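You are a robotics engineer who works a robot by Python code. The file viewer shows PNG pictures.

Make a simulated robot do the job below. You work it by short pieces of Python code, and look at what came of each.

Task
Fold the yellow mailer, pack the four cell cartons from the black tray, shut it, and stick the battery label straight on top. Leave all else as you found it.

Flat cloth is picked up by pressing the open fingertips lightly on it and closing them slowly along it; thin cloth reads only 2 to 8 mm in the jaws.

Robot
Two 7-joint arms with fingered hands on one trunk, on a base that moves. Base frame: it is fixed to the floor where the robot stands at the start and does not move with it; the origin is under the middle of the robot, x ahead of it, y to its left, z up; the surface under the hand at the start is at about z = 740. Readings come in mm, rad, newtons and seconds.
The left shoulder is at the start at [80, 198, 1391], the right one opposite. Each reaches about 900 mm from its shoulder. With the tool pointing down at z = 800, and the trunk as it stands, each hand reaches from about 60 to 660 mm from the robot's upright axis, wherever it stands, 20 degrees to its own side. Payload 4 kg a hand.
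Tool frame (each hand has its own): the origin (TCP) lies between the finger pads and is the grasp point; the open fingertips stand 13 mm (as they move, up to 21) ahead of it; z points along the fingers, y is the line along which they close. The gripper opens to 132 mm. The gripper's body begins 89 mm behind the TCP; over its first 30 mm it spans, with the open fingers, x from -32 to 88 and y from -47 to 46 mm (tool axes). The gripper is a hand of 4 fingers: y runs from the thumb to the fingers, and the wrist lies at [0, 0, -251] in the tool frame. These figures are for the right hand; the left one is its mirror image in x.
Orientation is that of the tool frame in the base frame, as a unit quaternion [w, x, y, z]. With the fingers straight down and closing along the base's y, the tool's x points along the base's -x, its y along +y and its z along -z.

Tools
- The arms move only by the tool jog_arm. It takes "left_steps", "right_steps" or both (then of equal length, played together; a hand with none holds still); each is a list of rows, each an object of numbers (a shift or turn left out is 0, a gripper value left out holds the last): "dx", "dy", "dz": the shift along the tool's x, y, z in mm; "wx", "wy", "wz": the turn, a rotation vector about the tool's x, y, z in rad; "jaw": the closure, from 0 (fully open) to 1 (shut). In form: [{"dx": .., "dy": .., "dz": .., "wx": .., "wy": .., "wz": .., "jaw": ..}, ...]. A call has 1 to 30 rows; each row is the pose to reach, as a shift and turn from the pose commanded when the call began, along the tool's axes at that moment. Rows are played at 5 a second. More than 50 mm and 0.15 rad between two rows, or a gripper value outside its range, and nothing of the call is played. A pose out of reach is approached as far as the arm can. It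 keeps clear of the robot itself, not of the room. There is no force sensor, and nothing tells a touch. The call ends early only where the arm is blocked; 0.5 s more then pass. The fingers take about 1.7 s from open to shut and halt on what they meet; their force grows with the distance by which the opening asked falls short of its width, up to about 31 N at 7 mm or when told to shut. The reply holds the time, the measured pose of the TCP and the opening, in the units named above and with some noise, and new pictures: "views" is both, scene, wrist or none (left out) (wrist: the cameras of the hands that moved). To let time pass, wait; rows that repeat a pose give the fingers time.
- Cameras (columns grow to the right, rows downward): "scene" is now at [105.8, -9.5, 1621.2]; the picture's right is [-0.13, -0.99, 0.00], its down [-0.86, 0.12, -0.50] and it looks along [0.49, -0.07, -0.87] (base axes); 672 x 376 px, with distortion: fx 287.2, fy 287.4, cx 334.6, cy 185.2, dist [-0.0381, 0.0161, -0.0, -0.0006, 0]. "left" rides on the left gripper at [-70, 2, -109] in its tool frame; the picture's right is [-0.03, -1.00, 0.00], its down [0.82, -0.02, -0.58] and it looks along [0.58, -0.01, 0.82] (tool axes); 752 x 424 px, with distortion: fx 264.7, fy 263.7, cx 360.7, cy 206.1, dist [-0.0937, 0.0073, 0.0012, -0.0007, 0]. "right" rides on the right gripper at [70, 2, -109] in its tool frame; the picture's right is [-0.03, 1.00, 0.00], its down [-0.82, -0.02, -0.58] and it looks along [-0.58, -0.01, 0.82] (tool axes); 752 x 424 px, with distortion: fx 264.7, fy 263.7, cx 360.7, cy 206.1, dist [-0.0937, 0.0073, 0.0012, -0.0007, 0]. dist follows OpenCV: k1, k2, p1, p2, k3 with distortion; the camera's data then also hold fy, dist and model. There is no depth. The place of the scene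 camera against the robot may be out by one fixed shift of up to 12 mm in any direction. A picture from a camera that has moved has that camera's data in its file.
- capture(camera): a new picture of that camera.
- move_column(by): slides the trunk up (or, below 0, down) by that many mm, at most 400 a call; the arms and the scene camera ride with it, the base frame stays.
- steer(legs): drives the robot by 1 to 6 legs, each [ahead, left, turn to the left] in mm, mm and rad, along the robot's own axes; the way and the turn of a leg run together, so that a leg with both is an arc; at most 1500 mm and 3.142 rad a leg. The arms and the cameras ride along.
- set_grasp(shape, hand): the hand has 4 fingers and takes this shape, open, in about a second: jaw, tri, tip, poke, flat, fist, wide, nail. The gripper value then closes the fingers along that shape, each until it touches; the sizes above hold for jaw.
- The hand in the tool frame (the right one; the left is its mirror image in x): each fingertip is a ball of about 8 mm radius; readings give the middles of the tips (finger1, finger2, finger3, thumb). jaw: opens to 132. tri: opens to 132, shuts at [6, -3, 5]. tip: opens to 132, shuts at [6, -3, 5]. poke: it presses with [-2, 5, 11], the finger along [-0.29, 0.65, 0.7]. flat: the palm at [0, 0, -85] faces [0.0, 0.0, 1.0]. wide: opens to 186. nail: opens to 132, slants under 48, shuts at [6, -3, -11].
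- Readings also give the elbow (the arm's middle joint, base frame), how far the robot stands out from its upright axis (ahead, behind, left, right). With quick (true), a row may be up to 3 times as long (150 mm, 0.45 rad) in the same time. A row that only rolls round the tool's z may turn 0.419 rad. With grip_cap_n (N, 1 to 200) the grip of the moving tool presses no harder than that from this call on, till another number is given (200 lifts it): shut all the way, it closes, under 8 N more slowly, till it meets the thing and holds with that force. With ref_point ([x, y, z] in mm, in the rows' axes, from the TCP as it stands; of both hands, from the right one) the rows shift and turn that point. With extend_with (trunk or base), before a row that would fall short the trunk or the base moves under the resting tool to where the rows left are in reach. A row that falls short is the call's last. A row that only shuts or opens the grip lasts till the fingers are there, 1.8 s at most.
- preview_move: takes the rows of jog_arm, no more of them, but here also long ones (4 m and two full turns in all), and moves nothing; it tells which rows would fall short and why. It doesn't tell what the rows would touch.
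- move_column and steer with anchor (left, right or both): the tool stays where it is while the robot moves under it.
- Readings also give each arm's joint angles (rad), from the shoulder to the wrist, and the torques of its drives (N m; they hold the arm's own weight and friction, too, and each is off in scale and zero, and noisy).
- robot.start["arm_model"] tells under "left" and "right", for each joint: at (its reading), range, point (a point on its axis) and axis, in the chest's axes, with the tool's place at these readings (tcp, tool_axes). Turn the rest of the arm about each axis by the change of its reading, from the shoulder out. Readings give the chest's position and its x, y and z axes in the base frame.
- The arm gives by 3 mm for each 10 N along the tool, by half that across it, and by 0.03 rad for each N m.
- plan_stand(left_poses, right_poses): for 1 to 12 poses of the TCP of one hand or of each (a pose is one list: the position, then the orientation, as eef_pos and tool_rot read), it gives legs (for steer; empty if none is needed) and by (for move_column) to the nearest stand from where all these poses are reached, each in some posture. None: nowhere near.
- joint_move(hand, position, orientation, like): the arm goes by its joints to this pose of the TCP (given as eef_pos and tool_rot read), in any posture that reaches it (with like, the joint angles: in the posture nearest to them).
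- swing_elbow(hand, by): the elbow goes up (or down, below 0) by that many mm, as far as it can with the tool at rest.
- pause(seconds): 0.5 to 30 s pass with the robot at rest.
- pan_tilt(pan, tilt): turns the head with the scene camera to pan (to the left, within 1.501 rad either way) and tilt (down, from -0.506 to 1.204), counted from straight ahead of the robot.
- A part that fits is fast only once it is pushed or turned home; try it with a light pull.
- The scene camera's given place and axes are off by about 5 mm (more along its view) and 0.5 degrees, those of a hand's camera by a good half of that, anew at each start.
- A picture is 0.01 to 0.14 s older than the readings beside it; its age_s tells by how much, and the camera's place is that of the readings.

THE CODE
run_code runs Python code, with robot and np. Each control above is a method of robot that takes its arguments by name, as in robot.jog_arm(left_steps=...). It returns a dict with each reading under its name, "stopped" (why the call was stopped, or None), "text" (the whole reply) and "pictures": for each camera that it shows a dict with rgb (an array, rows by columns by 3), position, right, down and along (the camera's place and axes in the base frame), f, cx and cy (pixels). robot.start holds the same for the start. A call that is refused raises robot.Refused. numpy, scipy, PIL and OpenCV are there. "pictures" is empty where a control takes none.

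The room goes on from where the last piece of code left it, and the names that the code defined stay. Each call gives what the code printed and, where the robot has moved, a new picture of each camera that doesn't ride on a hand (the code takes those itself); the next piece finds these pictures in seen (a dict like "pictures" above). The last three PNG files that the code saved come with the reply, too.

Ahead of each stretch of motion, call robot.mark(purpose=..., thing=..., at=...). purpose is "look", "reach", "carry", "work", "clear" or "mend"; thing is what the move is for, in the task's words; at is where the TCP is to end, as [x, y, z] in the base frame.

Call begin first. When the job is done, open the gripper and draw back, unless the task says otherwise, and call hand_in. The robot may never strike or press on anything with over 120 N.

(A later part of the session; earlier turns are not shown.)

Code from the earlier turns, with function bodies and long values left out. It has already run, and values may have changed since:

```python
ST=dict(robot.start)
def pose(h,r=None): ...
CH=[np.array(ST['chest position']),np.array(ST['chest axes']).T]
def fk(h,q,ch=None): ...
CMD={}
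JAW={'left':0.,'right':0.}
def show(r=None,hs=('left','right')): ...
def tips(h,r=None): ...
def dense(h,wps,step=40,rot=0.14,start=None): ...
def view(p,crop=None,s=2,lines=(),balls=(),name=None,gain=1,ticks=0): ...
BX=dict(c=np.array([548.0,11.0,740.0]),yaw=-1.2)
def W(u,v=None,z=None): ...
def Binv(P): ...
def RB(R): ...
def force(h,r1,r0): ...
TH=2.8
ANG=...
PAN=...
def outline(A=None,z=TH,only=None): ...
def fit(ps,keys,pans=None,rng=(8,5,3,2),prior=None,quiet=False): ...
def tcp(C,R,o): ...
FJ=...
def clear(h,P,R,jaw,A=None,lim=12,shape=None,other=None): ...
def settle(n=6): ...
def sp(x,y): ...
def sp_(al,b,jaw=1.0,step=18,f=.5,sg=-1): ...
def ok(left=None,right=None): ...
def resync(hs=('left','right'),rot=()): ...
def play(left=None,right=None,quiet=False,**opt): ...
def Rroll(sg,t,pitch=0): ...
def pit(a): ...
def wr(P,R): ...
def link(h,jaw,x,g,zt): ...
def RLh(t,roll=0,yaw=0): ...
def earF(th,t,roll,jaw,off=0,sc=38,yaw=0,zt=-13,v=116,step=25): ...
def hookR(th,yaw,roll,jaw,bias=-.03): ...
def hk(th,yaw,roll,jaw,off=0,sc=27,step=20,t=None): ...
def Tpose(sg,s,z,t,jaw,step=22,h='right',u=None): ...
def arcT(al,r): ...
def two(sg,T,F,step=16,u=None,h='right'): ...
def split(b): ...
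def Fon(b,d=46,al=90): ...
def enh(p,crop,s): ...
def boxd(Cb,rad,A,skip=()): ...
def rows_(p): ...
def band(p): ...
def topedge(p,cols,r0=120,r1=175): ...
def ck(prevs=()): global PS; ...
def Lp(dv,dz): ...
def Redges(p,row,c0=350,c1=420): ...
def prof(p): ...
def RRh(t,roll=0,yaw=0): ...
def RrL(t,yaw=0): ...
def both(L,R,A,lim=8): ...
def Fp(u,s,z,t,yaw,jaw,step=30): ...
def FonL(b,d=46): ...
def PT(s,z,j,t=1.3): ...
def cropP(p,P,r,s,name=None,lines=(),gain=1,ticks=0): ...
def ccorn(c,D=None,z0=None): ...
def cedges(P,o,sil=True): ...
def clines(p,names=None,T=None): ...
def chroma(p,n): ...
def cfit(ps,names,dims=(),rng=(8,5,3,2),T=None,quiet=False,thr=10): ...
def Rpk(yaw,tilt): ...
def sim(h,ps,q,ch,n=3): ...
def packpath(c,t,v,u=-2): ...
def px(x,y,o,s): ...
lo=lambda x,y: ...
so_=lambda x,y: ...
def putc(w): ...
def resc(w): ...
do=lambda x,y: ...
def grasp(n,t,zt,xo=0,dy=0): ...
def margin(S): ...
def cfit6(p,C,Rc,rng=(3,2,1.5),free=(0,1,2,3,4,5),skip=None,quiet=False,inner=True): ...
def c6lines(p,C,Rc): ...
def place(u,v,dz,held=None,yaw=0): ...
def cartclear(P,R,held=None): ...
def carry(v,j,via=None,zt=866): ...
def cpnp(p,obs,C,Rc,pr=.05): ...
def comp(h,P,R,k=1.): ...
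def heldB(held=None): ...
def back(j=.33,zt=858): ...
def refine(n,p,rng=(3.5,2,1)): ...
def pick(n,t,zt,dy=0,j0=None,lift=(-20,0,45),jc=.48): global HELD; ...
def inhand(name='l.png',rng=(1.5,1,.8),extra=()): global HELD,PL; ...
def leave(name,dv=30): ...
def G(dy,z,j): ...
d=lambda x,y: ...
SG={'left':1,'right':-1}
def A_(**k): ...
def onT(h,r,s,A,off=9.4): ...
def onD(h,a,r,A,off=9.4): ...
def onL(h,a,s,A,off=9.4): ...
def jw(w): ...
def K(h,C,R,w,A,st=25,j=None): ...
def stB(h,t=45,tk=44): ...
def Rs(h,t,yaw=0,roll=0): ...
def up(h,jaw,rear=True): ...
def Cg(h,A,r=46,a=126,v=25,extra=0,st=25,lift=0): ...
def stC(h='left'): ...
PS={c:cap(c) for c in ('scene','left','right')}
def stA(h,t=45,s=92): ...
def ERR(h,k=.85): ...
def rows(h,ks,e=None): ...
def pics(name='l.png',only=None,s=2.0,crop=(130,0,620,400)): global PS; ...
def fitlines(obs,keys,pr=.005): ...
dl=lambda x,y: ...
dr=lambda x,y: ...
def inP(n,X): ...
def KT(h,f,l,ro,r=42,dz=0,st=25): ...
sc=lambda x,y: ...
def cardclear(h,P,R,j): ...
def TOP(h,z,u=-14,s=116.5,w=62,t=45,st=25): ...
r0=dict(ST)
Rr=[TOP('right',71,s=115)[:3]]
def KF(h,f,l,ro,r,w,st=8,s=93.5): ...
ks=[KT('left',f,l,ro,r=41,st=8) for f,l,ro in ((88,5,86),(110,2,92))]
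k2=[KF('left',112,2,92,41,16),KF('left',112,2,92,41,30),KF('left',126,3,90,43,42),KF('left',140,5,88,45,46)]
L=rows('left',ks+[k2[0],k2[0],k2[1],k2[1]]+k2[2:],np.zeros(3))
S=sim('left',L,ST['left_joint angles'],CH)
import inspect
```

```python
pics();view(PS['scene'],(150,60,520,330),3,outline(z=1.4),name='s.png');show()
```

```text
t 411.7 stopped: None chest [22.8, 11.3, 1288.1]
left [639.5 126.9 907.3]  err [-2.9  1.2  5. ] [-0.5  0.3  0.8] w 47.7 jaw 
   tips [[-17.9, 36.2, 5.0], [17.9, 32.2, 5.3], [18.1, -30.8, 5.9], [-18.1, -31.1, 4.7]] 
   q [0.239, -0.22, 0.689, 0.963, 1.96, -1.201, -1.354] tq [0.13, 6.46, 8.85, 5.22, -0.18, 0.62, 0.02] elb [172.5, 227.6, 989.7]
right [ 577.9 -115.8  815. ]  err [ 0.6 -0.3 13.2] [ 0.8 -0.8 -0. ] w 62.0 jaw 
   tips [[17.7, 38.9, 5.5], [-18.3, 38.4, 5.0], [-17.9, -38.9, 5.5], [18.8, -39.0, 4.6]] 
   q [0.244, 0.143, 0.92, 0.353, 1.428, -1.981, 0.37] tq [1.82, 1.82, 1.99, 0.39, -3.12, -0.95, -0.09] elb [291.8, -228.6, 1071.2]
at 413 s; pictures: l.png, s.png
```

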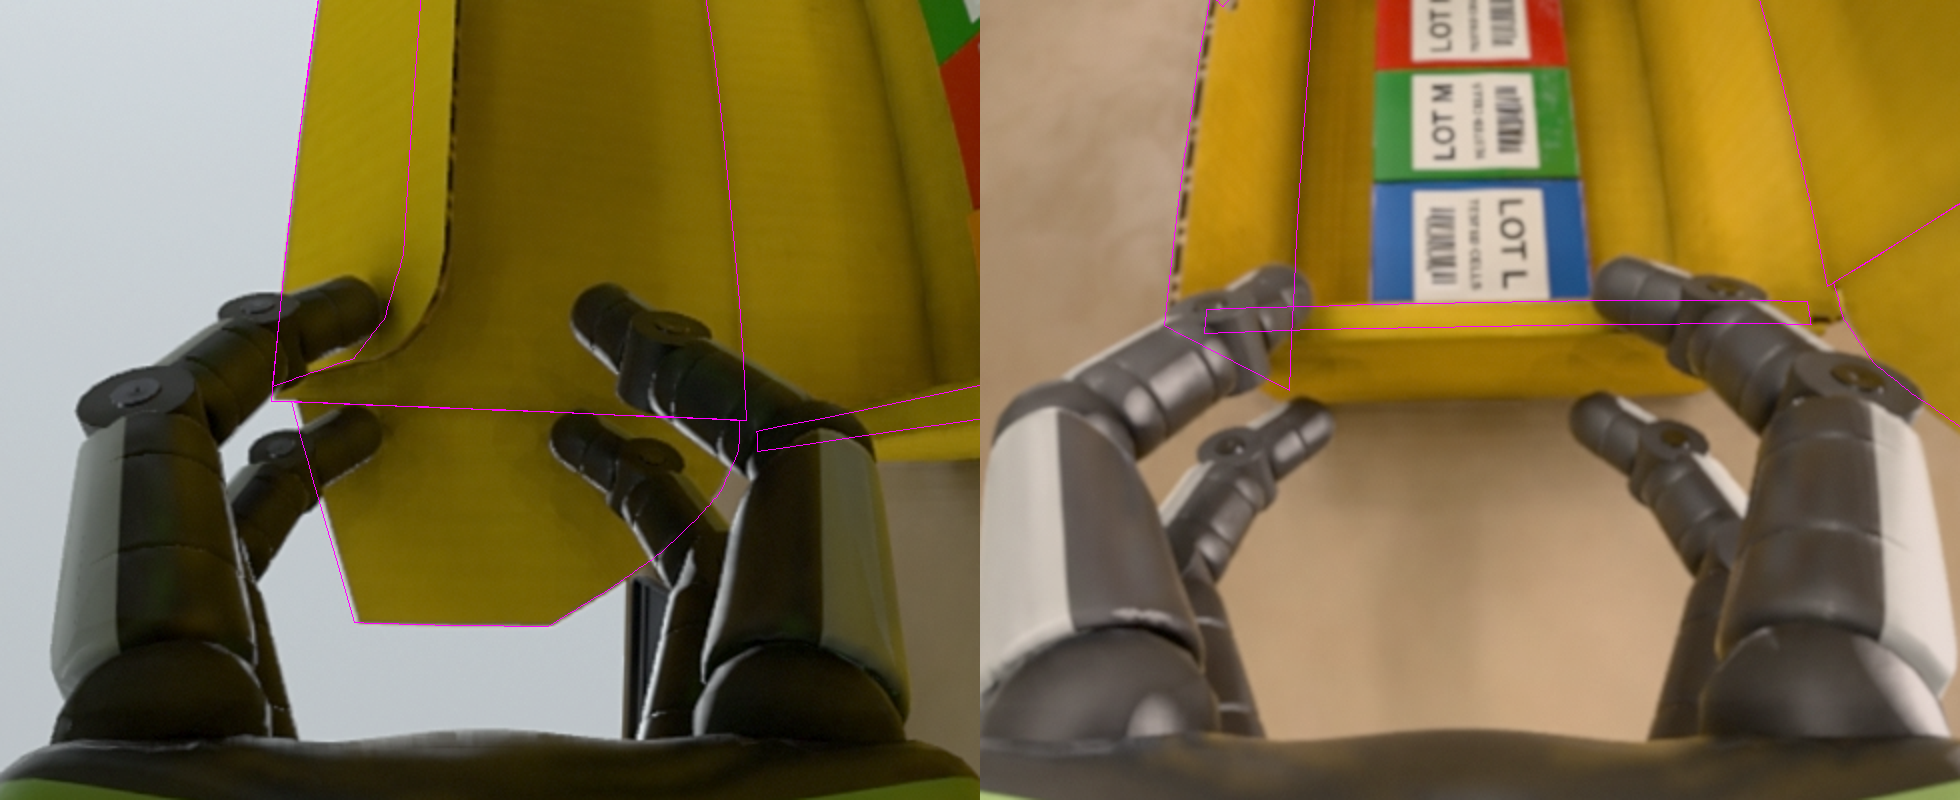

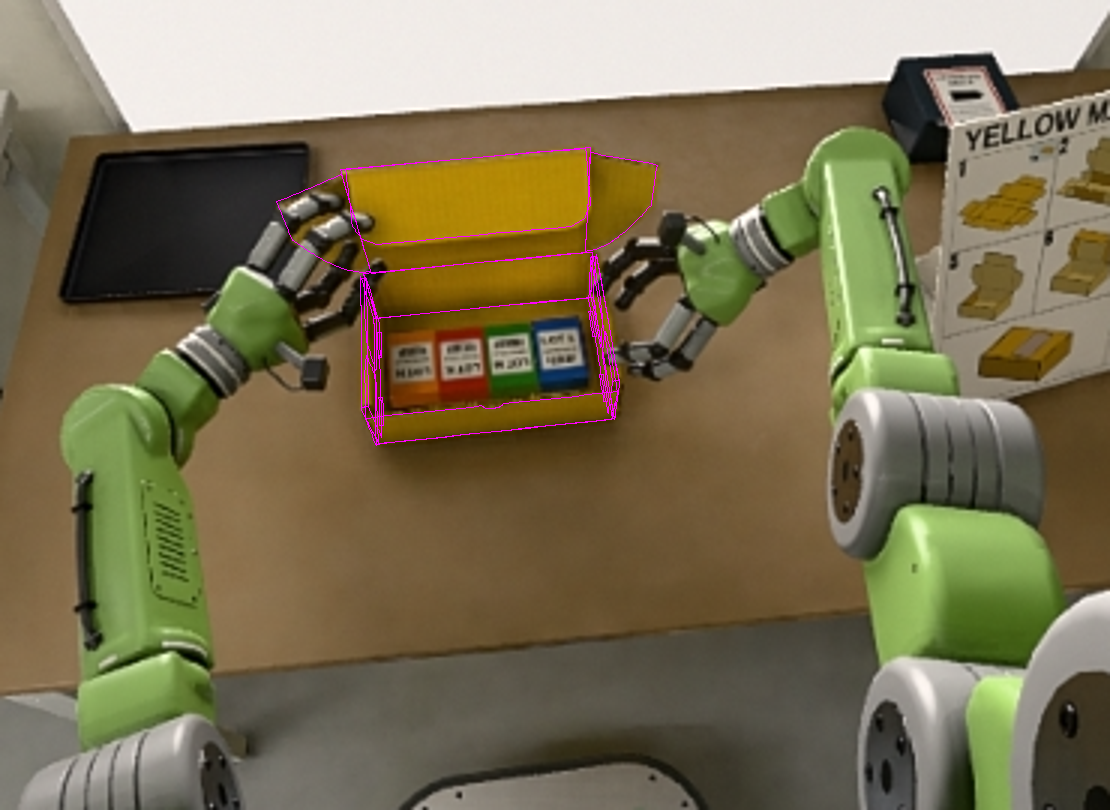

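```python
print(Binv(tips('left')).round(1));print(Binv(tips('right')).round(1))
h='left'
Pc,Rc=CMD[h];print(Binv(Pc+Rc@up(h,JAW[h])).round(1),JAW[h])
ks=[KF(h,120,5,84,45,46,12),KF(h,100,7,76,45,46,14),KF(h,80,9,68,45,46,14),KF(h,58,11,60,45,46,14)]
A=A_(tuck=68,lid=11)
k=ks[-1];ks[-1]=k[:4]+(A,)
ks+=[(k[0]+k[1]@[0,0,-45]+[0,10,0],Rs(h,45,0,48),jw(46),30,A)]
ANG0=dict(ANG);ANG.update(lid=11,tuck=68)
B=stB(h,45,68);ANG.update(ANG0)
k5=ks[-1]
ks+=[(B[0][0]+[-15,15,25],Rs(h,45,5,20),jw(40),30,A),B[0]]
for k in ks: print(k[0].round(0),Binv(k[0]+k[1]@up(h,k[2])).round(0),clear(h,k[0],k[1],k[2],k[4]))
L=rows(h,ks,np.zeros(3));S=sim(h,L,np.array(ST[h+'_joint angles']),CH);print(len(L),margin(S),S[[0,5,10,-1]].round(2))
for p in L[6:]: print(clear(h,p[0],p[1],p[2],A))
```

```text
[[ 41.3  95.  204. ]
 [ 66.3 120.4 198.8]
 [ 64.4 119.6 135.8]
 [ 38.3  94.4 136.7]]
[[  25.3 -115.3   84.4]
 [  25.2 -140.8   58.9]
 [ -52.1 -140.1   57.8]
 [ -52.6 -115.1   84.7]]
[ 43.6  93.5 193.6] 0.6515151515151515
[632. 126. 916.] [ 36.  93. 207.] ['lid:F+d(in) 11', 'tuck:F-d(out) -1', 'dustL:F+d(in) 8']
[620. 126. 929.] [ 28.  93. 221.] ['tuck:F-d(out) -1', 'dustL:F+d(in) 12']
[612. 126. 943.] [ 24.  93. 235.] ['tuck:F-d(out) -1']
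[609. 126. 957.] [ 26.  93. 249.] ['tuck:F-d(out) 7']
[581. 167. 973.] [  5. 135. 262.] []
[633. 239. 971.] [ 67. 209. 249.] []
[648. 224. 946.] [ 84. 196. 215.] []
17 0.25397603282681147 [[ 0.24 -0.22  0.71  0.96  1.92 -1.22 -1.3   0.04]
 [ 0.25 -0.43  1.01  1.08  1.6  -1.34 -0.67  0.  ]
 [ 0.37 -0.34  1.29  0.89  1.57 -1.86  0.04  0.  ]
 [ 0.34  0.45  0.96  0.2   1.52 -2.13  0.64  0.  ]]
['lid:F+d(in) 11', 'tuck:F-d(out) -0']
['tuck:F-d(out) 7']
[]
[]
[]
[]
[]
[]
[]
[]
[]
at 413 s; pictures: none, as the robot has not moved
```

```python
L=rows('left',ks[:5],np.zeros(3));ok(L)
robot.mark(purpose='clear',thing='tuck flap of the yellow mailer',at=L[-1][0].tolist())
r=play(L);settle();ANG.update(lid=10,tuck=68);pics(crop=(100,0,590,400));view(PS['scene'],(150,60,520,330),3,outline(z=1.4),name='s.png')
```

```text
every row is in reach
left fingertips at the last pose, as now bent (base frame): [[594.0, 151.0, 1001.0], [613.0, 177.0, 985.0], [572.0, 175.0, 939.0], [553.0, 150.0, 957.0]]
t 416.1 stopped: None chest [24.6, 11.7, 1287.4]
left [580.5 166.8 973. ]  err [-0.9 -0.6 -0.3] [-0.4  0.7  1. ] w 45.7 jaw 
   tips [[-18.5, 31.2, 4.7], [17.4, 32.0, 4.5], [18.1, -30.8, 5.9], [-18.1, -31.1, 4.7]] 
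   q [0.353, -0.496, 1.281, 1.056, 1.553, -1.754, -0.072] tq [-0.67, 7.32, 12.8, 7.58, 1.1, 0.8, -0.04] elb [163.2, 231.2, 1047.7]
at 416 s; pictures: scene, l.png, s.png
```

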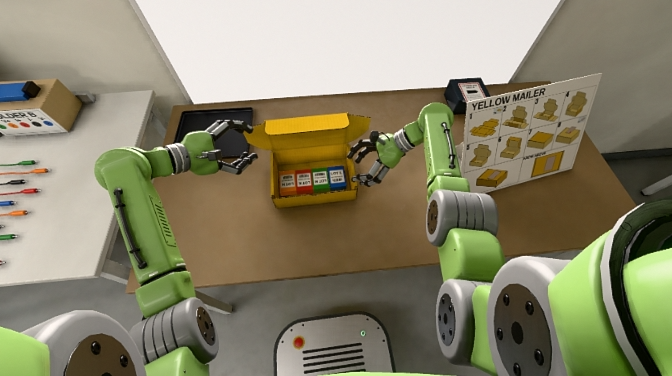

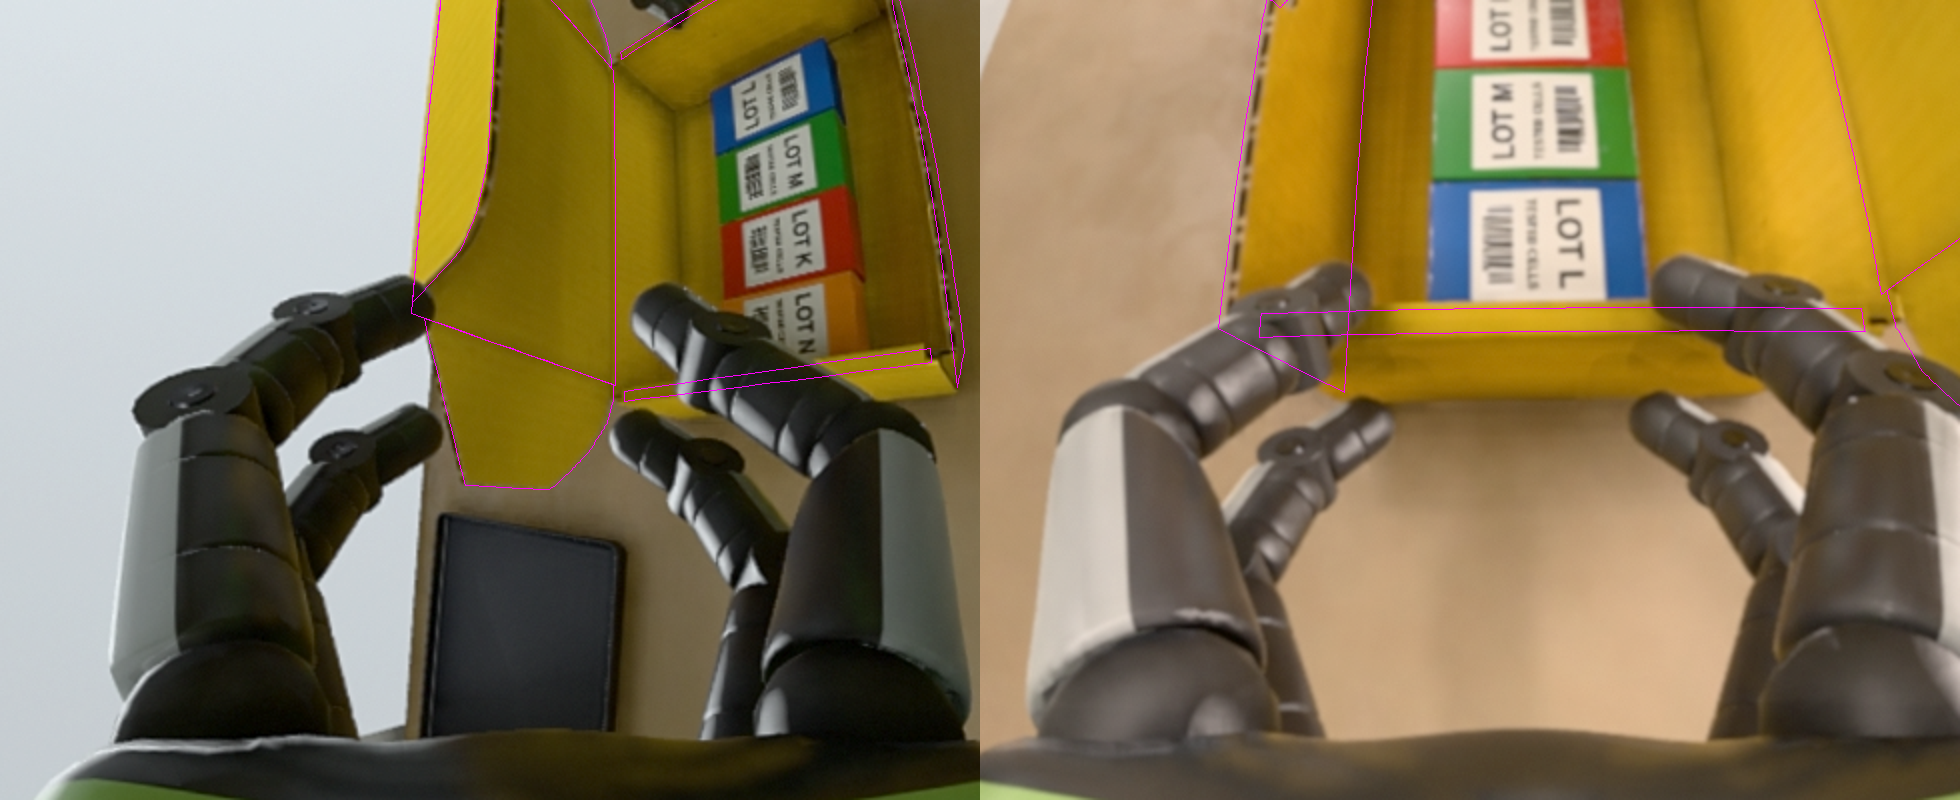

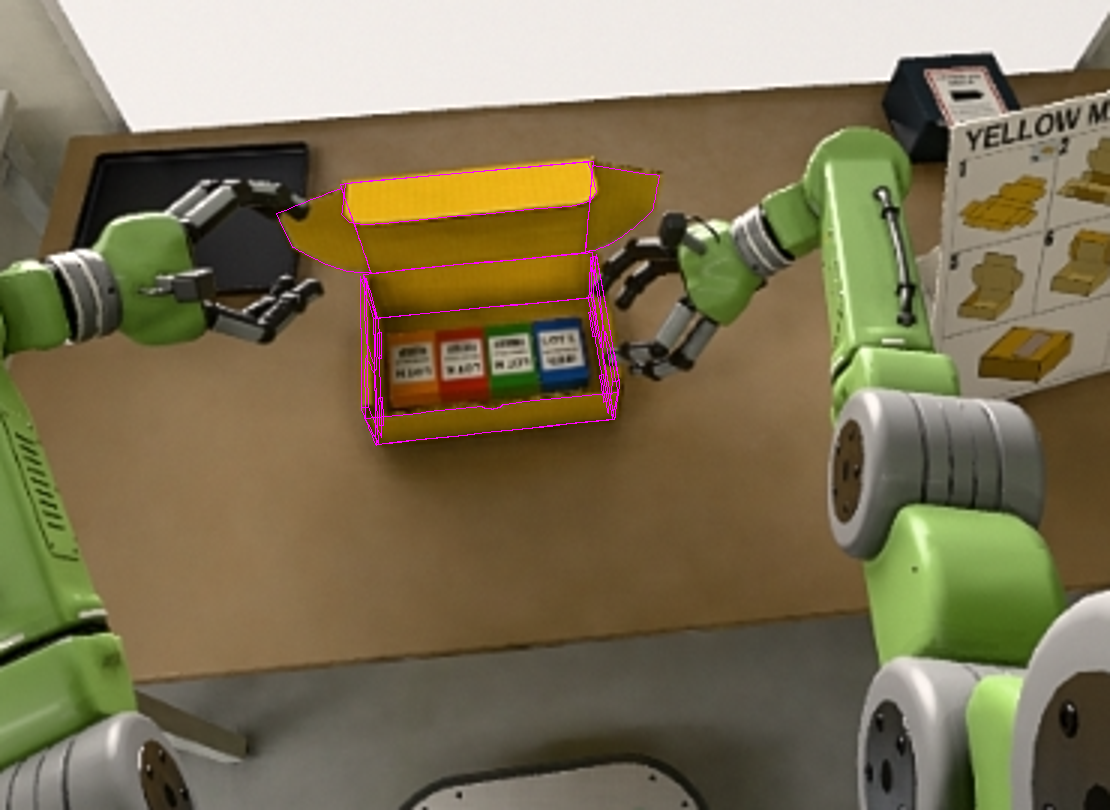

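```python
ANG.update(lid=10,tuck=68,dustL=2,dustR=0)
BL=stB('left',45,68);BR=stB('right',45,68)
kl=[(BL[0][0]+[-15,15,25],Rs('left',45,5,20),jw(40),35,A_()),BL[0]]
k0=TOP('right',100,s=122);k1=TOP('right',160,s=190,u=5,w=50)
kr=[k0+(A_(),),k1[:3]+(35,A_()),BR[0]]
for h,kk,B in (('left',kl,BL),('right',kr,BR)):
    ps=rows(h,kk,np.zeros(3))
    print(h,len(ps))
    for p in ps: print('  ',p[0].round(0),clear(h,*p,A_()),cardclear(h,*p) if h=='right' else '')
    for k in B: print(k[0].round(0),k[4]['lid'],k[4]['dustL'],clear(h,k[0],k[1],k[2],k[4],lim=8),cardclear(h,*k[:3]) if h=='right' else '')
    ps=rows(h,kk+B,np.zeros(3));S=sim(h,ps,np.array(ST[h+'_joint angles']),CH);print(len(ps),margin(S),S.min(0).round(2),S.max(0).round(2))
print([ (j['range']) for j in robot.start['arm_model']['left']['joints']] if 'joints' in robot.start['arm_model']['left'] else robot.start['arm_model']['left'].keys())
```

```text
left 7
   [595. 185. 973.] [] 
   [608. 203. 972.] [] 
   [622. 221. 971.] [] 
   [635. 238. 971.] [] 
   [640. 233. 962.] [] 
   [645. 228. 954.] [] 
   [650. 223. 946.] [] 
[650. 223. 946.] 10 2 [] 
[657. 189. 910.] 10 2 [] 
[656. 191. 909.] 10 2 ['dustL:F-d(out) -1', 'dustL:T-d(in) -2'] 
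[643. 188. 908.] 10 14 ['dustL:F-d(out) -1', 'dustL:T-d(in) -2'] 
[629. 182. 906.] 10 28 ['dustL:F-d(out) -1', 'dustL:T-d(in) -2'] 
[616. 173. 905.] 10 42 ['dustL:F-d(out) -1', 'dustL:T-d(in) -2'] 
[609. 166. 905.] 10 45 ['dustL:F-d(out) -0'] 
[597. 157. 904.] 10 56 ['dustL:F-d(out) -0'] 
[586. 150. 904.] 10 70 ['dustL:F-d(out) -0'] 
[584. 146. 904.] 10 84 ['dustL:F-d(out) -0'] 
[588. 142. 904.] 10 99 ['dustL:F-d(out) -0'] 
[584. 143. 899.] 15 99 ['dustL:F-d(out) 0'] 
[564. 143. 883.] 28 99 ['dustL:F-d(out) 0'] 
[549. 142. 863.] 41 99 ['dustL:F-d(out) 0'] 
[539. 142. 840.] 54 99 ['dustL:F-d(out) 0', 'sideL:T+d(out) 6', 'spL:T+d(out) 7'] 
34 0.22374009954381857 [ 0.18 -0.5   0.87  0.2   1.05 -2.14  0.05  0.  ] [ 0.41  0.45  1.43  0.9   1.6  -1.47  1.05  0.07]
right 7
   [ 577. -119.  816.] ['earBR:F+d(out) 7', 'earFR:T+d(out) 4', 'sideR:F+d(in) 2', 'sideR:T+d(in) 2', 'spR:F+d(out) 0', 'spR:T+d(out) 0', 'inR:F+d(in) 2', 'inR:T+d(in) 2'] 41
   [ 577. -122.  831.] [] 39
   [ 584. -145.  851.] [] 18
   [ 590. -168.  871.] [] 5
   [ 597. -190.  891.] [] 4
   [ 625. -191.  918.] [] 27
   [ 653. -191.  946.] [] 54
[ 653. -191.  946.] 10 2 [] 54
[ 659. -156.  910.] 10 2 [] 38
[ 659. -158.  909.] 10 2 ['dustR:F+d(out) -1', 'dustR:T+d(in) -2'] 35
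[ 644. -156.  908.] 10 14 ['dustR:F+d(out) -1', 'dustR:T+d(in) -2'] 52
[ 629. -150.  906.] 10 28 ['dustR:F+d(out) -1', 'dustR:T+d(in) -2'] 93
[ 617. -141.  905.] 10 42 ['dustR:F+d(out) -1', 'dustR:T+d(in) -2'] 142
[ 610. -134.  905.] 10 45 ['dustR:F+d(out) -0'] 145
[ 598. -125.  904.] 10 56 ['dustR:F+d(out) -0'] 136
[ 587. -119.  904.] 10 70 ['dustR:F+d(out) -0'] 115
[ 585. -115.  904.] 10 84 ['dustR:F+d(out) -0'] 89
[ 589. -111.  904.] 10 99 ['dustR:F+d(out) 0'] 72
[ 584. -111.  899.] 15 99 ['dustR:F+d(out) -0'] 71
[ 565. -111.  883.] 28 99 ['dustR:F+d(out) -0'] 72
[ 550. -111.  863.] 41 99 ['dustR:F+d(out) -0'] 75
[ 539. -111.  840.] 54 99 ['dustR:F+d(out) 0', 'sideR:T-d(out) 6', 'spR:T-d(out) 7'] 76
34 0.19262264288232023 [ 0.19 -0.53  0.9   0.2   1.04 -2.24  0.39  0.  ] [ 0.37  0.43  1.46  0.79  1.55 -1.46  1.04  0.07]
dict_keys(['at', 'range', 'point', 'axis', 'slides', 'tcp', 'tool_axes'])
at 416 s; pictures: none, as the robot has not moved
```

```python
h='right'
def KR(u,s,z,yaw,w,t=45,st=35): 
    R=Rs(h,t,yaw);return (tcp(W(u,-s,z),R,up(h,jw(w))),R,jw(w),st,A_())
kr=[TOP('right',100,s=116)+(A_(),),KR(22,135,165,14,50),KR(38,178,212,18,40),KR(66,197,222,14,34),BR[0]]
ps=rows(h,kr,np.zeros(3))
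for p in ps: print('  ',p[0].round(0),clear(h,*p,A_(),lim=20),cardclear(h,*p))
S=sim(h,rows(h,kr+BR,np.zeros(3)),np.array(ST[h+'_joint angles']),CH);print(margin(S));print(robot.start['arm_model']['right']['range'])
# elbow/forearm distance to card edge
a=np.array([474,-418,740.]);b=np.array([618,-389,1007.]);E=np.linspace(a,b,30)
for q in S[:14]:
    p,R,pts,ax=fk(h,q[:7]);seg=np.linspace(pts[3],pts[5],12);print(pts[3].round(0),pts[5].round(0),np.linalg.norm(seg[:,None]-E,axis=2).min().round(0))
```

```text
[ 577. -116.  816.] ['earBR:F+d(in) 7', 'earFR:T+d(in) 4', 'sideR:F+d(in) 2', 'sideR:T+d(in) 2', 'spR:F+d(out) 0', 'spR:T+d(out) 0', 'inR:F+d(in) 2', 'inR:T+d(in) 2'] 44
   [ 577. -116.  831.] ['earBR:F-d(out) 15', 'earFR:T-d(out) 14', 'sideR:F-d(out) 12', 'sideR:T-d(out) 12', 'spR:F-d(in) 13', 'spR:T-d(in) 13', 'inR:F+d(in) 16', 'inR:T+d(in) 16'] 44
   [ 577. -122.  863.] [] 55
   [ 577. -127.  896.] [] 77
   [ 588. -148.  919.] [] 75
   [ 598. -169.  943.] [] 80
   [ 614. -180.  948.] [] 70
   [ 629. -191.  953.] [] 64
   [ 653. -191.  946.] [] 54
0.20437583972114892
[[-1.8675, 1.8675], [-1.15192, 2.16421], [-0.45379, 1.65806], [0.03491, 2.56563], [-2.86234, 2.86234], [-2.86234, 2.86234], [-3.00197, 3.00197]]
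[ 289. -227. 1073.] [ 578. -294.  994.] 102.0
[ 286. -227. 1078.] [ 578. -294. 1008.] 103.0
[ 261. -224. 1082.] [ 556. -298. 1041.] 115.0
[ 238. -221. 1087.] [ 535. -300. 1073.] 139.0
[ 246. -228. 1098.] [ 539. -319. 1097.] 139.0
[ 254. -237. 1110.] [ 543. -338. 1120.] 145.0
[ 276. -247. 1120.] [ 565. -351. 1125.] 135.0
[ 299. -257. 1131.] [ 587. -363. 1130.] 130.0
[ 333. -265. 1143.] [ 623. -366. 1124.] 119.0
[ 333. -265. 1143.] [ 623. -366. 1124.] 119.0
[ 334. -257. 1133.] [ 626. -348. 1106.] 107.0
[ 335. -249. 1124.] [ 629. -331. 1088.] 100.0
[ 335. -250. 1124.] [ 629. -332. 1087.] 99.0
[ 335. -250. 1124.] [ 629. -334. 1087.] 98.0
at 416 s; pictures: none, as the robot has not moved
```

```python
L=rows('left',kl,np.zeros(3));R=rows('right',kr,np.zeros(3));ok(L,R)
robot.mark(purpose='reach',thing='dust flaps of the yellow mailer',at=R[-1][0].tolist())
r=play(L,R);settle();pics(crop=(130,0,620,400));view(PS['scene'],(150,60,520,330),3,outline(z=1.4),name='s.png')
```

```text
every row is in reach
left fingertips at the last pose, as now bent (base frame): [[682.0, 214.0, 954.0], [677.0, 239.0, 928.0], [616.0, 226.0, 928.0], [621.0, 202.0, 954.0]]
right fingertips at the last pose, as now bent (base frame): [[695.0, -180.0, 955.0], [690.0, -205.0, 929.0], [614.0, -193.0, 930.0], [618.0, -167.0, 954.0]]
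t 418.6 stopped: None chest [28.2, 12.3, 1289.4]
left [649.4 221.9 944.4]  err [-0.9 -1.5 -1.2] [0.1 0.9 1. ] w 30.8 jaw 
   tips [[-18.0, 23.9, 5.3], [18.1, 23.2, 6.2], [18.3, -23.8, 5.0], [-18.2, -24.2, 5.8]] 
   q [0.339, 0.405, 0.969, 0.267, 1.538, -2.159, 0.698] tq [-0.74, 16.56, 14.57, 6.52, 1.06, 0.62, -0.11] elb [325.7, 293.2, 1141.6]
right [ 651.3 -190.6  945.9]  err [-1.9  0.1  0.1] [-0.1  0.4  0.4] w 32.3 jaw 
   tips [[17.8, 23.4, 4.7], [-18.6, 24.3, 4.6], [-18.3, -23.8, 5.1], [19.4, -23.5, 5.2]] 
   q [0.349, 0.4, 0.988, 0.26, 1.546, -2.178, 0.696] tq [0.78, 10.85, 10.01, 8.05, 0.87, 0.29, 0.0] elb [330.0, -260.9, 1141.3]
at 419 s; pictures: scene, l.png, s.png
```

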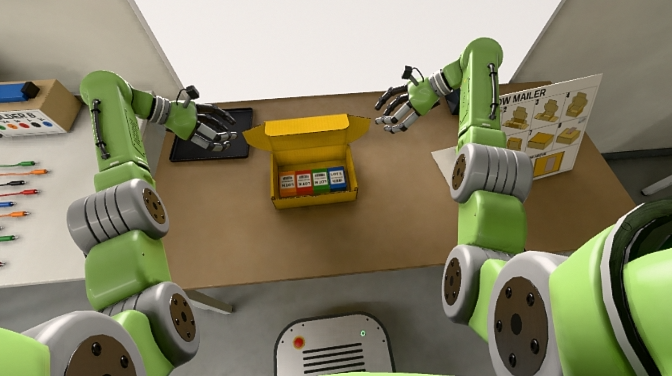

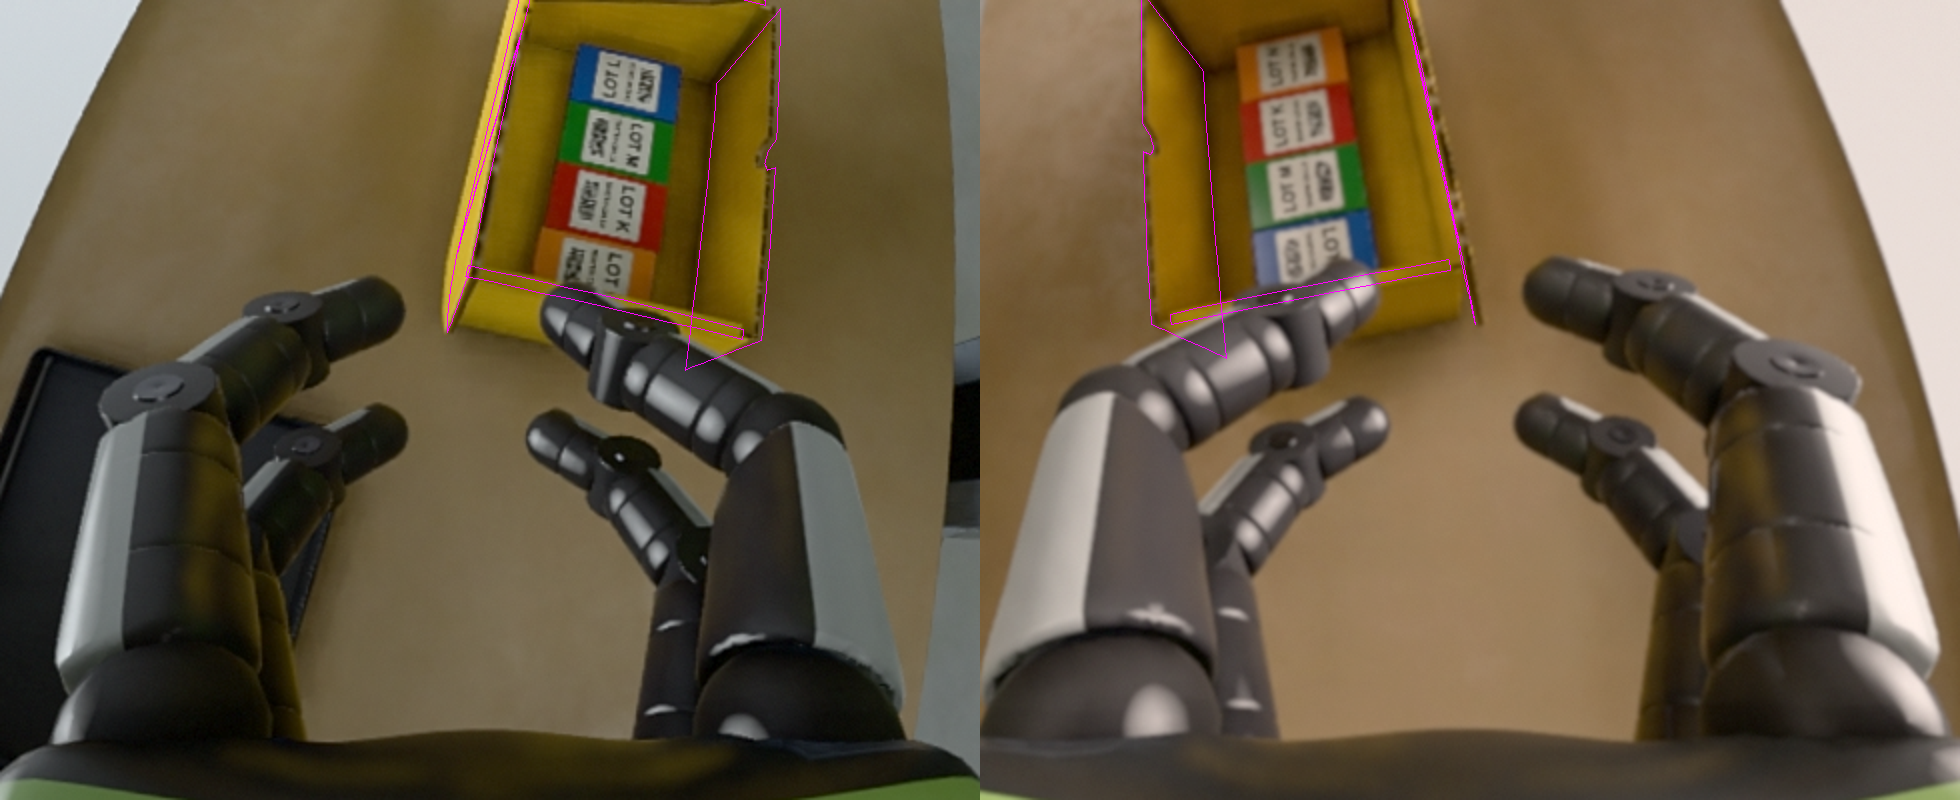

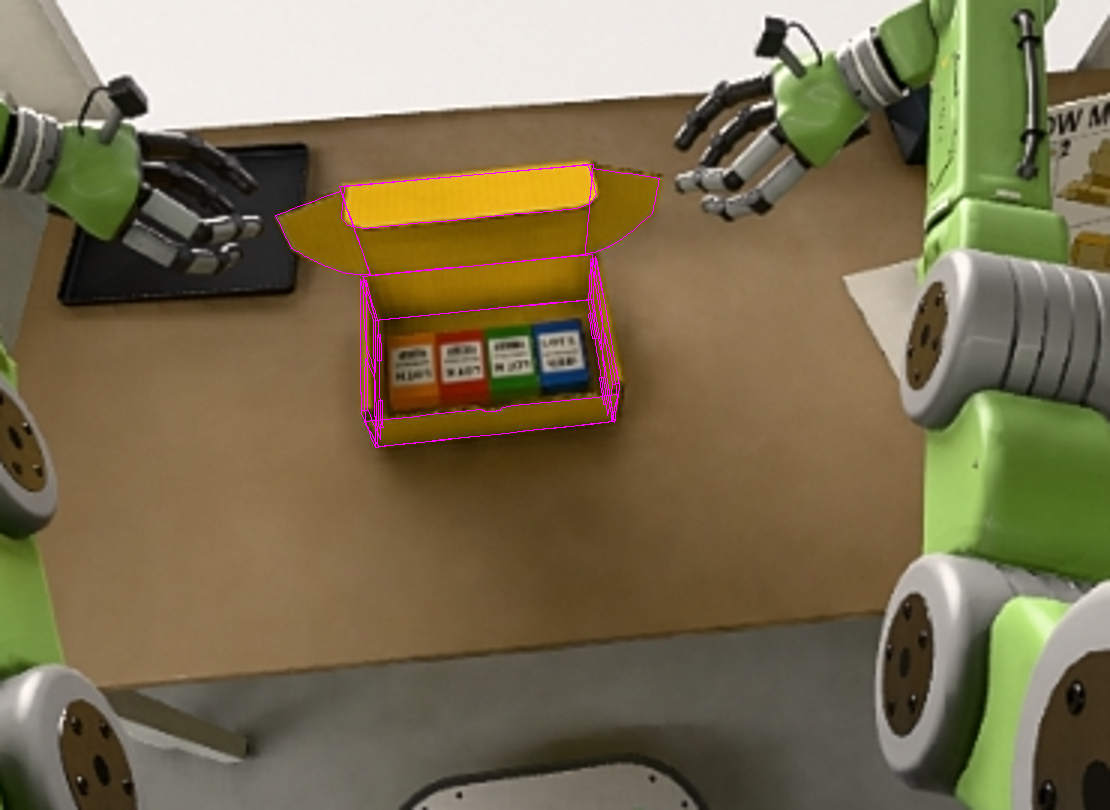

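```python
ANG.update(lid=10,tuck=68,dustL=1,dustR=1)
def KD(h,f,y,r=50,w=2.8,ex=0,l=10,a=103,j=None,st=25,t=45,dz=0,du=0):
    A=A_(dust=f,lid=l);C=onD(h,a,r,A)+RB(np.array([du,-SG[h]*ex,dz]))
    return K(h,C,Rs(h,t,y),w,A,st,j=(1. if w<3 else None))
print(RB(np.array([1.,0,0])))
SEQ={}
for h in ('left','right'):
    A=A_();s1=[K(h,onD(h,103,50,A,24),Rs(h,45,10),32,A,18),KD(h,1,10)]
    s2=[KD(h,8,19,ex=2),KD(h,16,27,ex=5),KD(h,29,38,ex=6),KD(h,42,49,ex=6),KD(h,55,55,ex=6),KD(h,68,57,ex=6)]
    s3=[KD(h,70,50,48,20,ex=6),KD(h,73,38,46,40,ex=6),KD(h,80,24,44,48,ex=6),KD(h,89,12,42,46,ex=6),KD(h,98,5,41,44,ex=6)]
    s4=[KD(h,98,5,41,36,ex=6,l=l) for l in (18,30,42,54)]
    SEQ[h]=(s1,s2,s3,s4)
for a,b in zip(sum(SEQ['left'],[]),sum(SEQ['right'],[])):
    print(a[4]['lid'],a[4]['dustL'],b[0].round(0),clear('right',b[0],b[1],b[2],b[4],lim=10,other=a[:3]),cardclear('right',*b[:3]))
for h in SEQ:
    S=sim(h,rows(h,sum(SEQ[h],[])),np.array(ST[h+'_joint angles']),CH);print(margin(S),S.min(0).round(2),S.max(0).round(2))
```

```text
[1.    0.003 0.   ]
10 1 [ 658. -156.  910.] [] 37
10 1 [ 658. -159.  909.] ['dustR:F+d(out) -1', 'dustR:T+d(in) -2'] 35
10 8 [ 650. -155.  908.] ['dustR:F+d(out) -2', 'dustR:T+d(in) -2'] 43
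10 16 [ 641. -150.  907.] ['dustR:F+d(out) -3', 'dustR:T+d(in) -0'] 63
10 29 [ 628. -143.  906.] ['dustR:F+d(out) -4', 'dustR:T+d(in) 1'] 100
10 42 [ 617. -135.  905.] ['dustR:F+d(out) -5', 'dustR:T+d(in) 2'] 143
10 55 [ 608. -126.  904.] ['dustR:F+d(out) -6', 'dustR:T+d(in) 3'] 172
10 68 [ 600. -117.  903.] ['dustR:F+d(out) -7', 'dustR:T+d(in) 4'] 189
10 70 [ 596. -110.  904.] ['dustR:F+d(out) -6'] 176
10 73 [ 589. -106.  904.] ['dustR:F+d(out) -6'] 149
10 80 [ 584. -107.  904.] ['dustR:F+d(out) -6'] 114
10 89 [ 586. -108.  904.] ['dustR:F+d(out) -6'] 86
10 98 [ 589. -105.  904.] ['dustR:F+d(out) -6'] 76
18 98 [ 580. -106.  895.] ['dustR:F+d(out) -6'] 75
30 98 [ 562. -106.  880.] ['dustR:F+d(out) -6'] 77
42 98 [ 549. -106.  861.] ['dustR:F+d(out) -6'] 79
54 98 [ 539. -106.  840.] ['front:T-d(in) 7', 'dustR:F+d(out) -6', 'earFR:T-d(out) 7', 'sideR:F-d(out) 5', 'sideR:T-d(out) 2', 'spR:F-d(out) 6', 'spR:T-d(out) 3', 'inR:T-d(in) 7'] 80
0.1189699337268641 [ 0.09 -0.63  0.85  0.28  0.89 -2.13  0.57  0.  ] [ 0.32  0.43  1.4   1.01  1.53 -1.37  1.22  0.08]
0.09771367319803216 [ 0.1  -0.65  0.87  0.28  0.88 -2.12  0.57  0.  ] [ 0.33  0.4   1.41  1.01  1.52 -1.35  1.23  0.08]
at 419 s; pictures: none, as the robot has not moved
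```

```python
E0={h:ERR(h) for h in SEQ};r_free=dict(ST)
L=rows('left',SEQ['left'][0],E0['left']);R=rows('right',SEQ['right'][0],E0['right']);L+=[L[-1]]*2;R+=[R[-1]]*2;ok(L,R)
robot.mark(purpose='reach',thing='dust flaps of the yellow mailer',at=R[-1][0].tolist())
r=play(L,R);settle();pics();r_pin=dict(ST)
for h in SEQ: print(Binv(tips(h)).round(1),Binv(onD(h,103,50,A_())).round(1))
```

```text
every row is in reach
left fingertips at the last pose, as now bent (base frame): [[683.0, 181.0, 918.0], [678.0, 205.0, 892.0], [631.0, 197.0, 893.0], [636.0, 171.0, 918.0]]
right fingertips at the last pose, as now bent (base frame): [[686.0, -146.0, 918.0], [682.0, -171.0, 892.0], [635.0, -163.0, 893.0], [639.0, -137.0, 919.0]]
t 421.1 stopped: None chest [30.9, 12.2, 1290.6]
left [657.  191.6 908.4]  err [-1.1 -0.2 -1.5] [-0.   0.9  0.8] w 2.6 jaw 
   tips [[-18.0, 5.5, 3.4], [18.4, 2.9, 4.4], [18.3, -5.3, 3.8], [-18.1, -7.4, 3.9]] 
   q [0.281, 0.396, 0.88, 0.307, 1.464, -2.037, 0.628] tq [0.51, 17.79, 13.83, 7.37, 0.79, 0.5, 0.03] elb [326.8, 280.2, 1121.5]
right [ 659.8 -157.   909.6]  err [-0.   1.7  0.8] [-0.2  0.4  0.4] w 0.0 jaw 
   tips [[18.2, 8.0, 5.2], [-17.8, 4.0, 4.2], [-17.9, -4.8, 3.7], [18.5, -4.2, 4.3]] 
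   q [0.288, 0.389, 0.89, 0.307, 1.464, -2.042, 0.618] tq [2.18, 10.61, 9.99, 8.84, 0.49, 0.24, 0.02] elb [335.0, -250.2, 1121.4]
[[ 74.9 161.8 178.6]
 [ 67.2 185.9 152.3]
 [ 59.1 184.7 152.9]
 [ 62.3 159.  178.5]] [ 78.8 160.2 178. ]
[[  79.1 -158.   178.7]
 [  70.6 -183.2  154.1]
 [  61.8 -182.1  154.4]
 [  67.  -156.3  179.6]] [  78.8 -160.2  178. ]
at 421 s; pictures: scene, l.png
```

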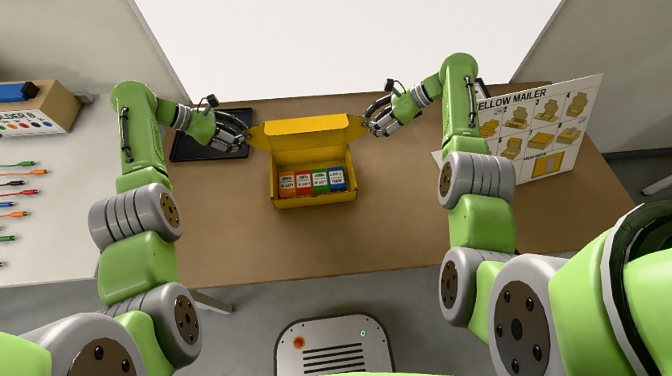

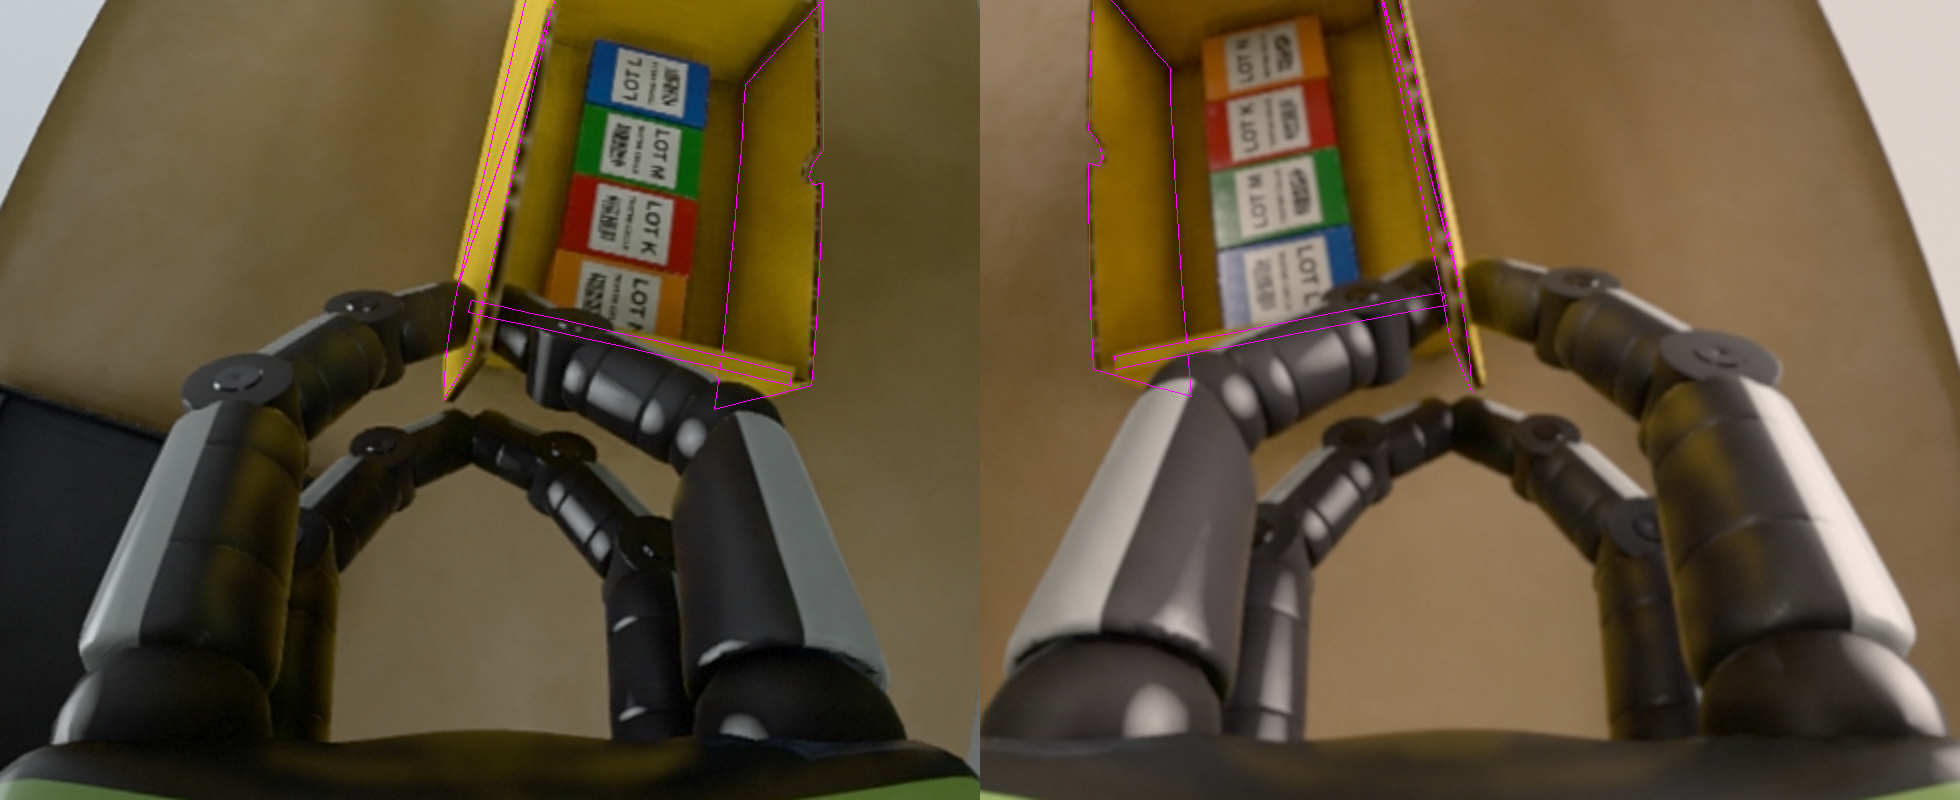

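```python
L=rows('left',SEQ['left'][1][:4],E0['left']);R=rows('right',SEQ['right'][1][:4],E0['right']);print(len(L),len(R));ok(L,R)
robot.mark(purpose='work',thing='dust flaps of the yellow mailer',at=R[-1][0].tolist())
r=play(L,R);settle();ANG.update(dustL=42,dustR=42);pics();view(PS['scene'],(150,60,520,330),3,outline(z=1.4),name='s.png')
for h in SEQ: print(Binv(tips(h)).round(1),Binv(onD(h,103,50,A_())).round(1))
```

```text
7 7
every row is in reach
left fingertips at the last pose, as now bent (base frame): [[631.0, 162.0, 916.0], [610.0, 177.0, 891.0], [604.0, 170.0, 891.0], [623.0, 153.0, 916.0]]
right fingertips at the last pose, as now bent (base frame): [[636.0, -130.0, 914.0], [614.0, -145.0, 890.0], [607.0, -138.0, 890.0], [628.0, -122.0, 915.0]]
t 423.0 stopped: None chest [27.1, 12.9, 1290.2]
left [613.7 170.3 906.7]  err [-3.3  2.1  0.4] [-0.4  0.8  1.1] w 2.7 jaw 
   tips [[-18.0, 5.5, 3.4], [18.4, 2.9, 4.4], [18.3, -5.3, 3.8], [-18.2, -6.4, 2.7]] 
   q [0.183, -0.48, 1.386, 0.853, 1.056, -1.511, 1.091] tq [-2.8, 9.26, 13.75, 7.76, 1.9, 0.92, -0.15] elb [181.2, 227.2, 1064.5]
right [ 618.9 -135.5  906. ]  err [ 0.3 -0.3  0.9] [-0.2  0.   0.4] w 0.0 jaw 
   tips [[18.6, 8.8, 4.8], [-17.8, 4.0, 4.2], [-17.9, -4.8, 3.7], [18.3, -3.2, 3.6]] 
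   q [0.192, -0.471, 1.347, 0.897, 1.059, -1.522, 1.079] tq [-0.74, 5.47, 8.89, 8.34, 1.29, 0.4, -0.11] elb [182.0, -200.3, 1061.6]
[[ 38.4 149.  176.9]
 [ 17.1 162.9 150.6]
 [ 11.6 156.8 151.2]
 [ 30.5 140.1 177.7]] [ 44.  153.4 174.4]
[[  45.7 -147.   175.7]
 [  22.9 -160.8  150.5]
 [  16.8 -154.5  150.7]
 [  37.  -138.7  176.3]] [  44.  -153.4  174.4]
at 423 s; pictures: scene, l.png, s.png
```

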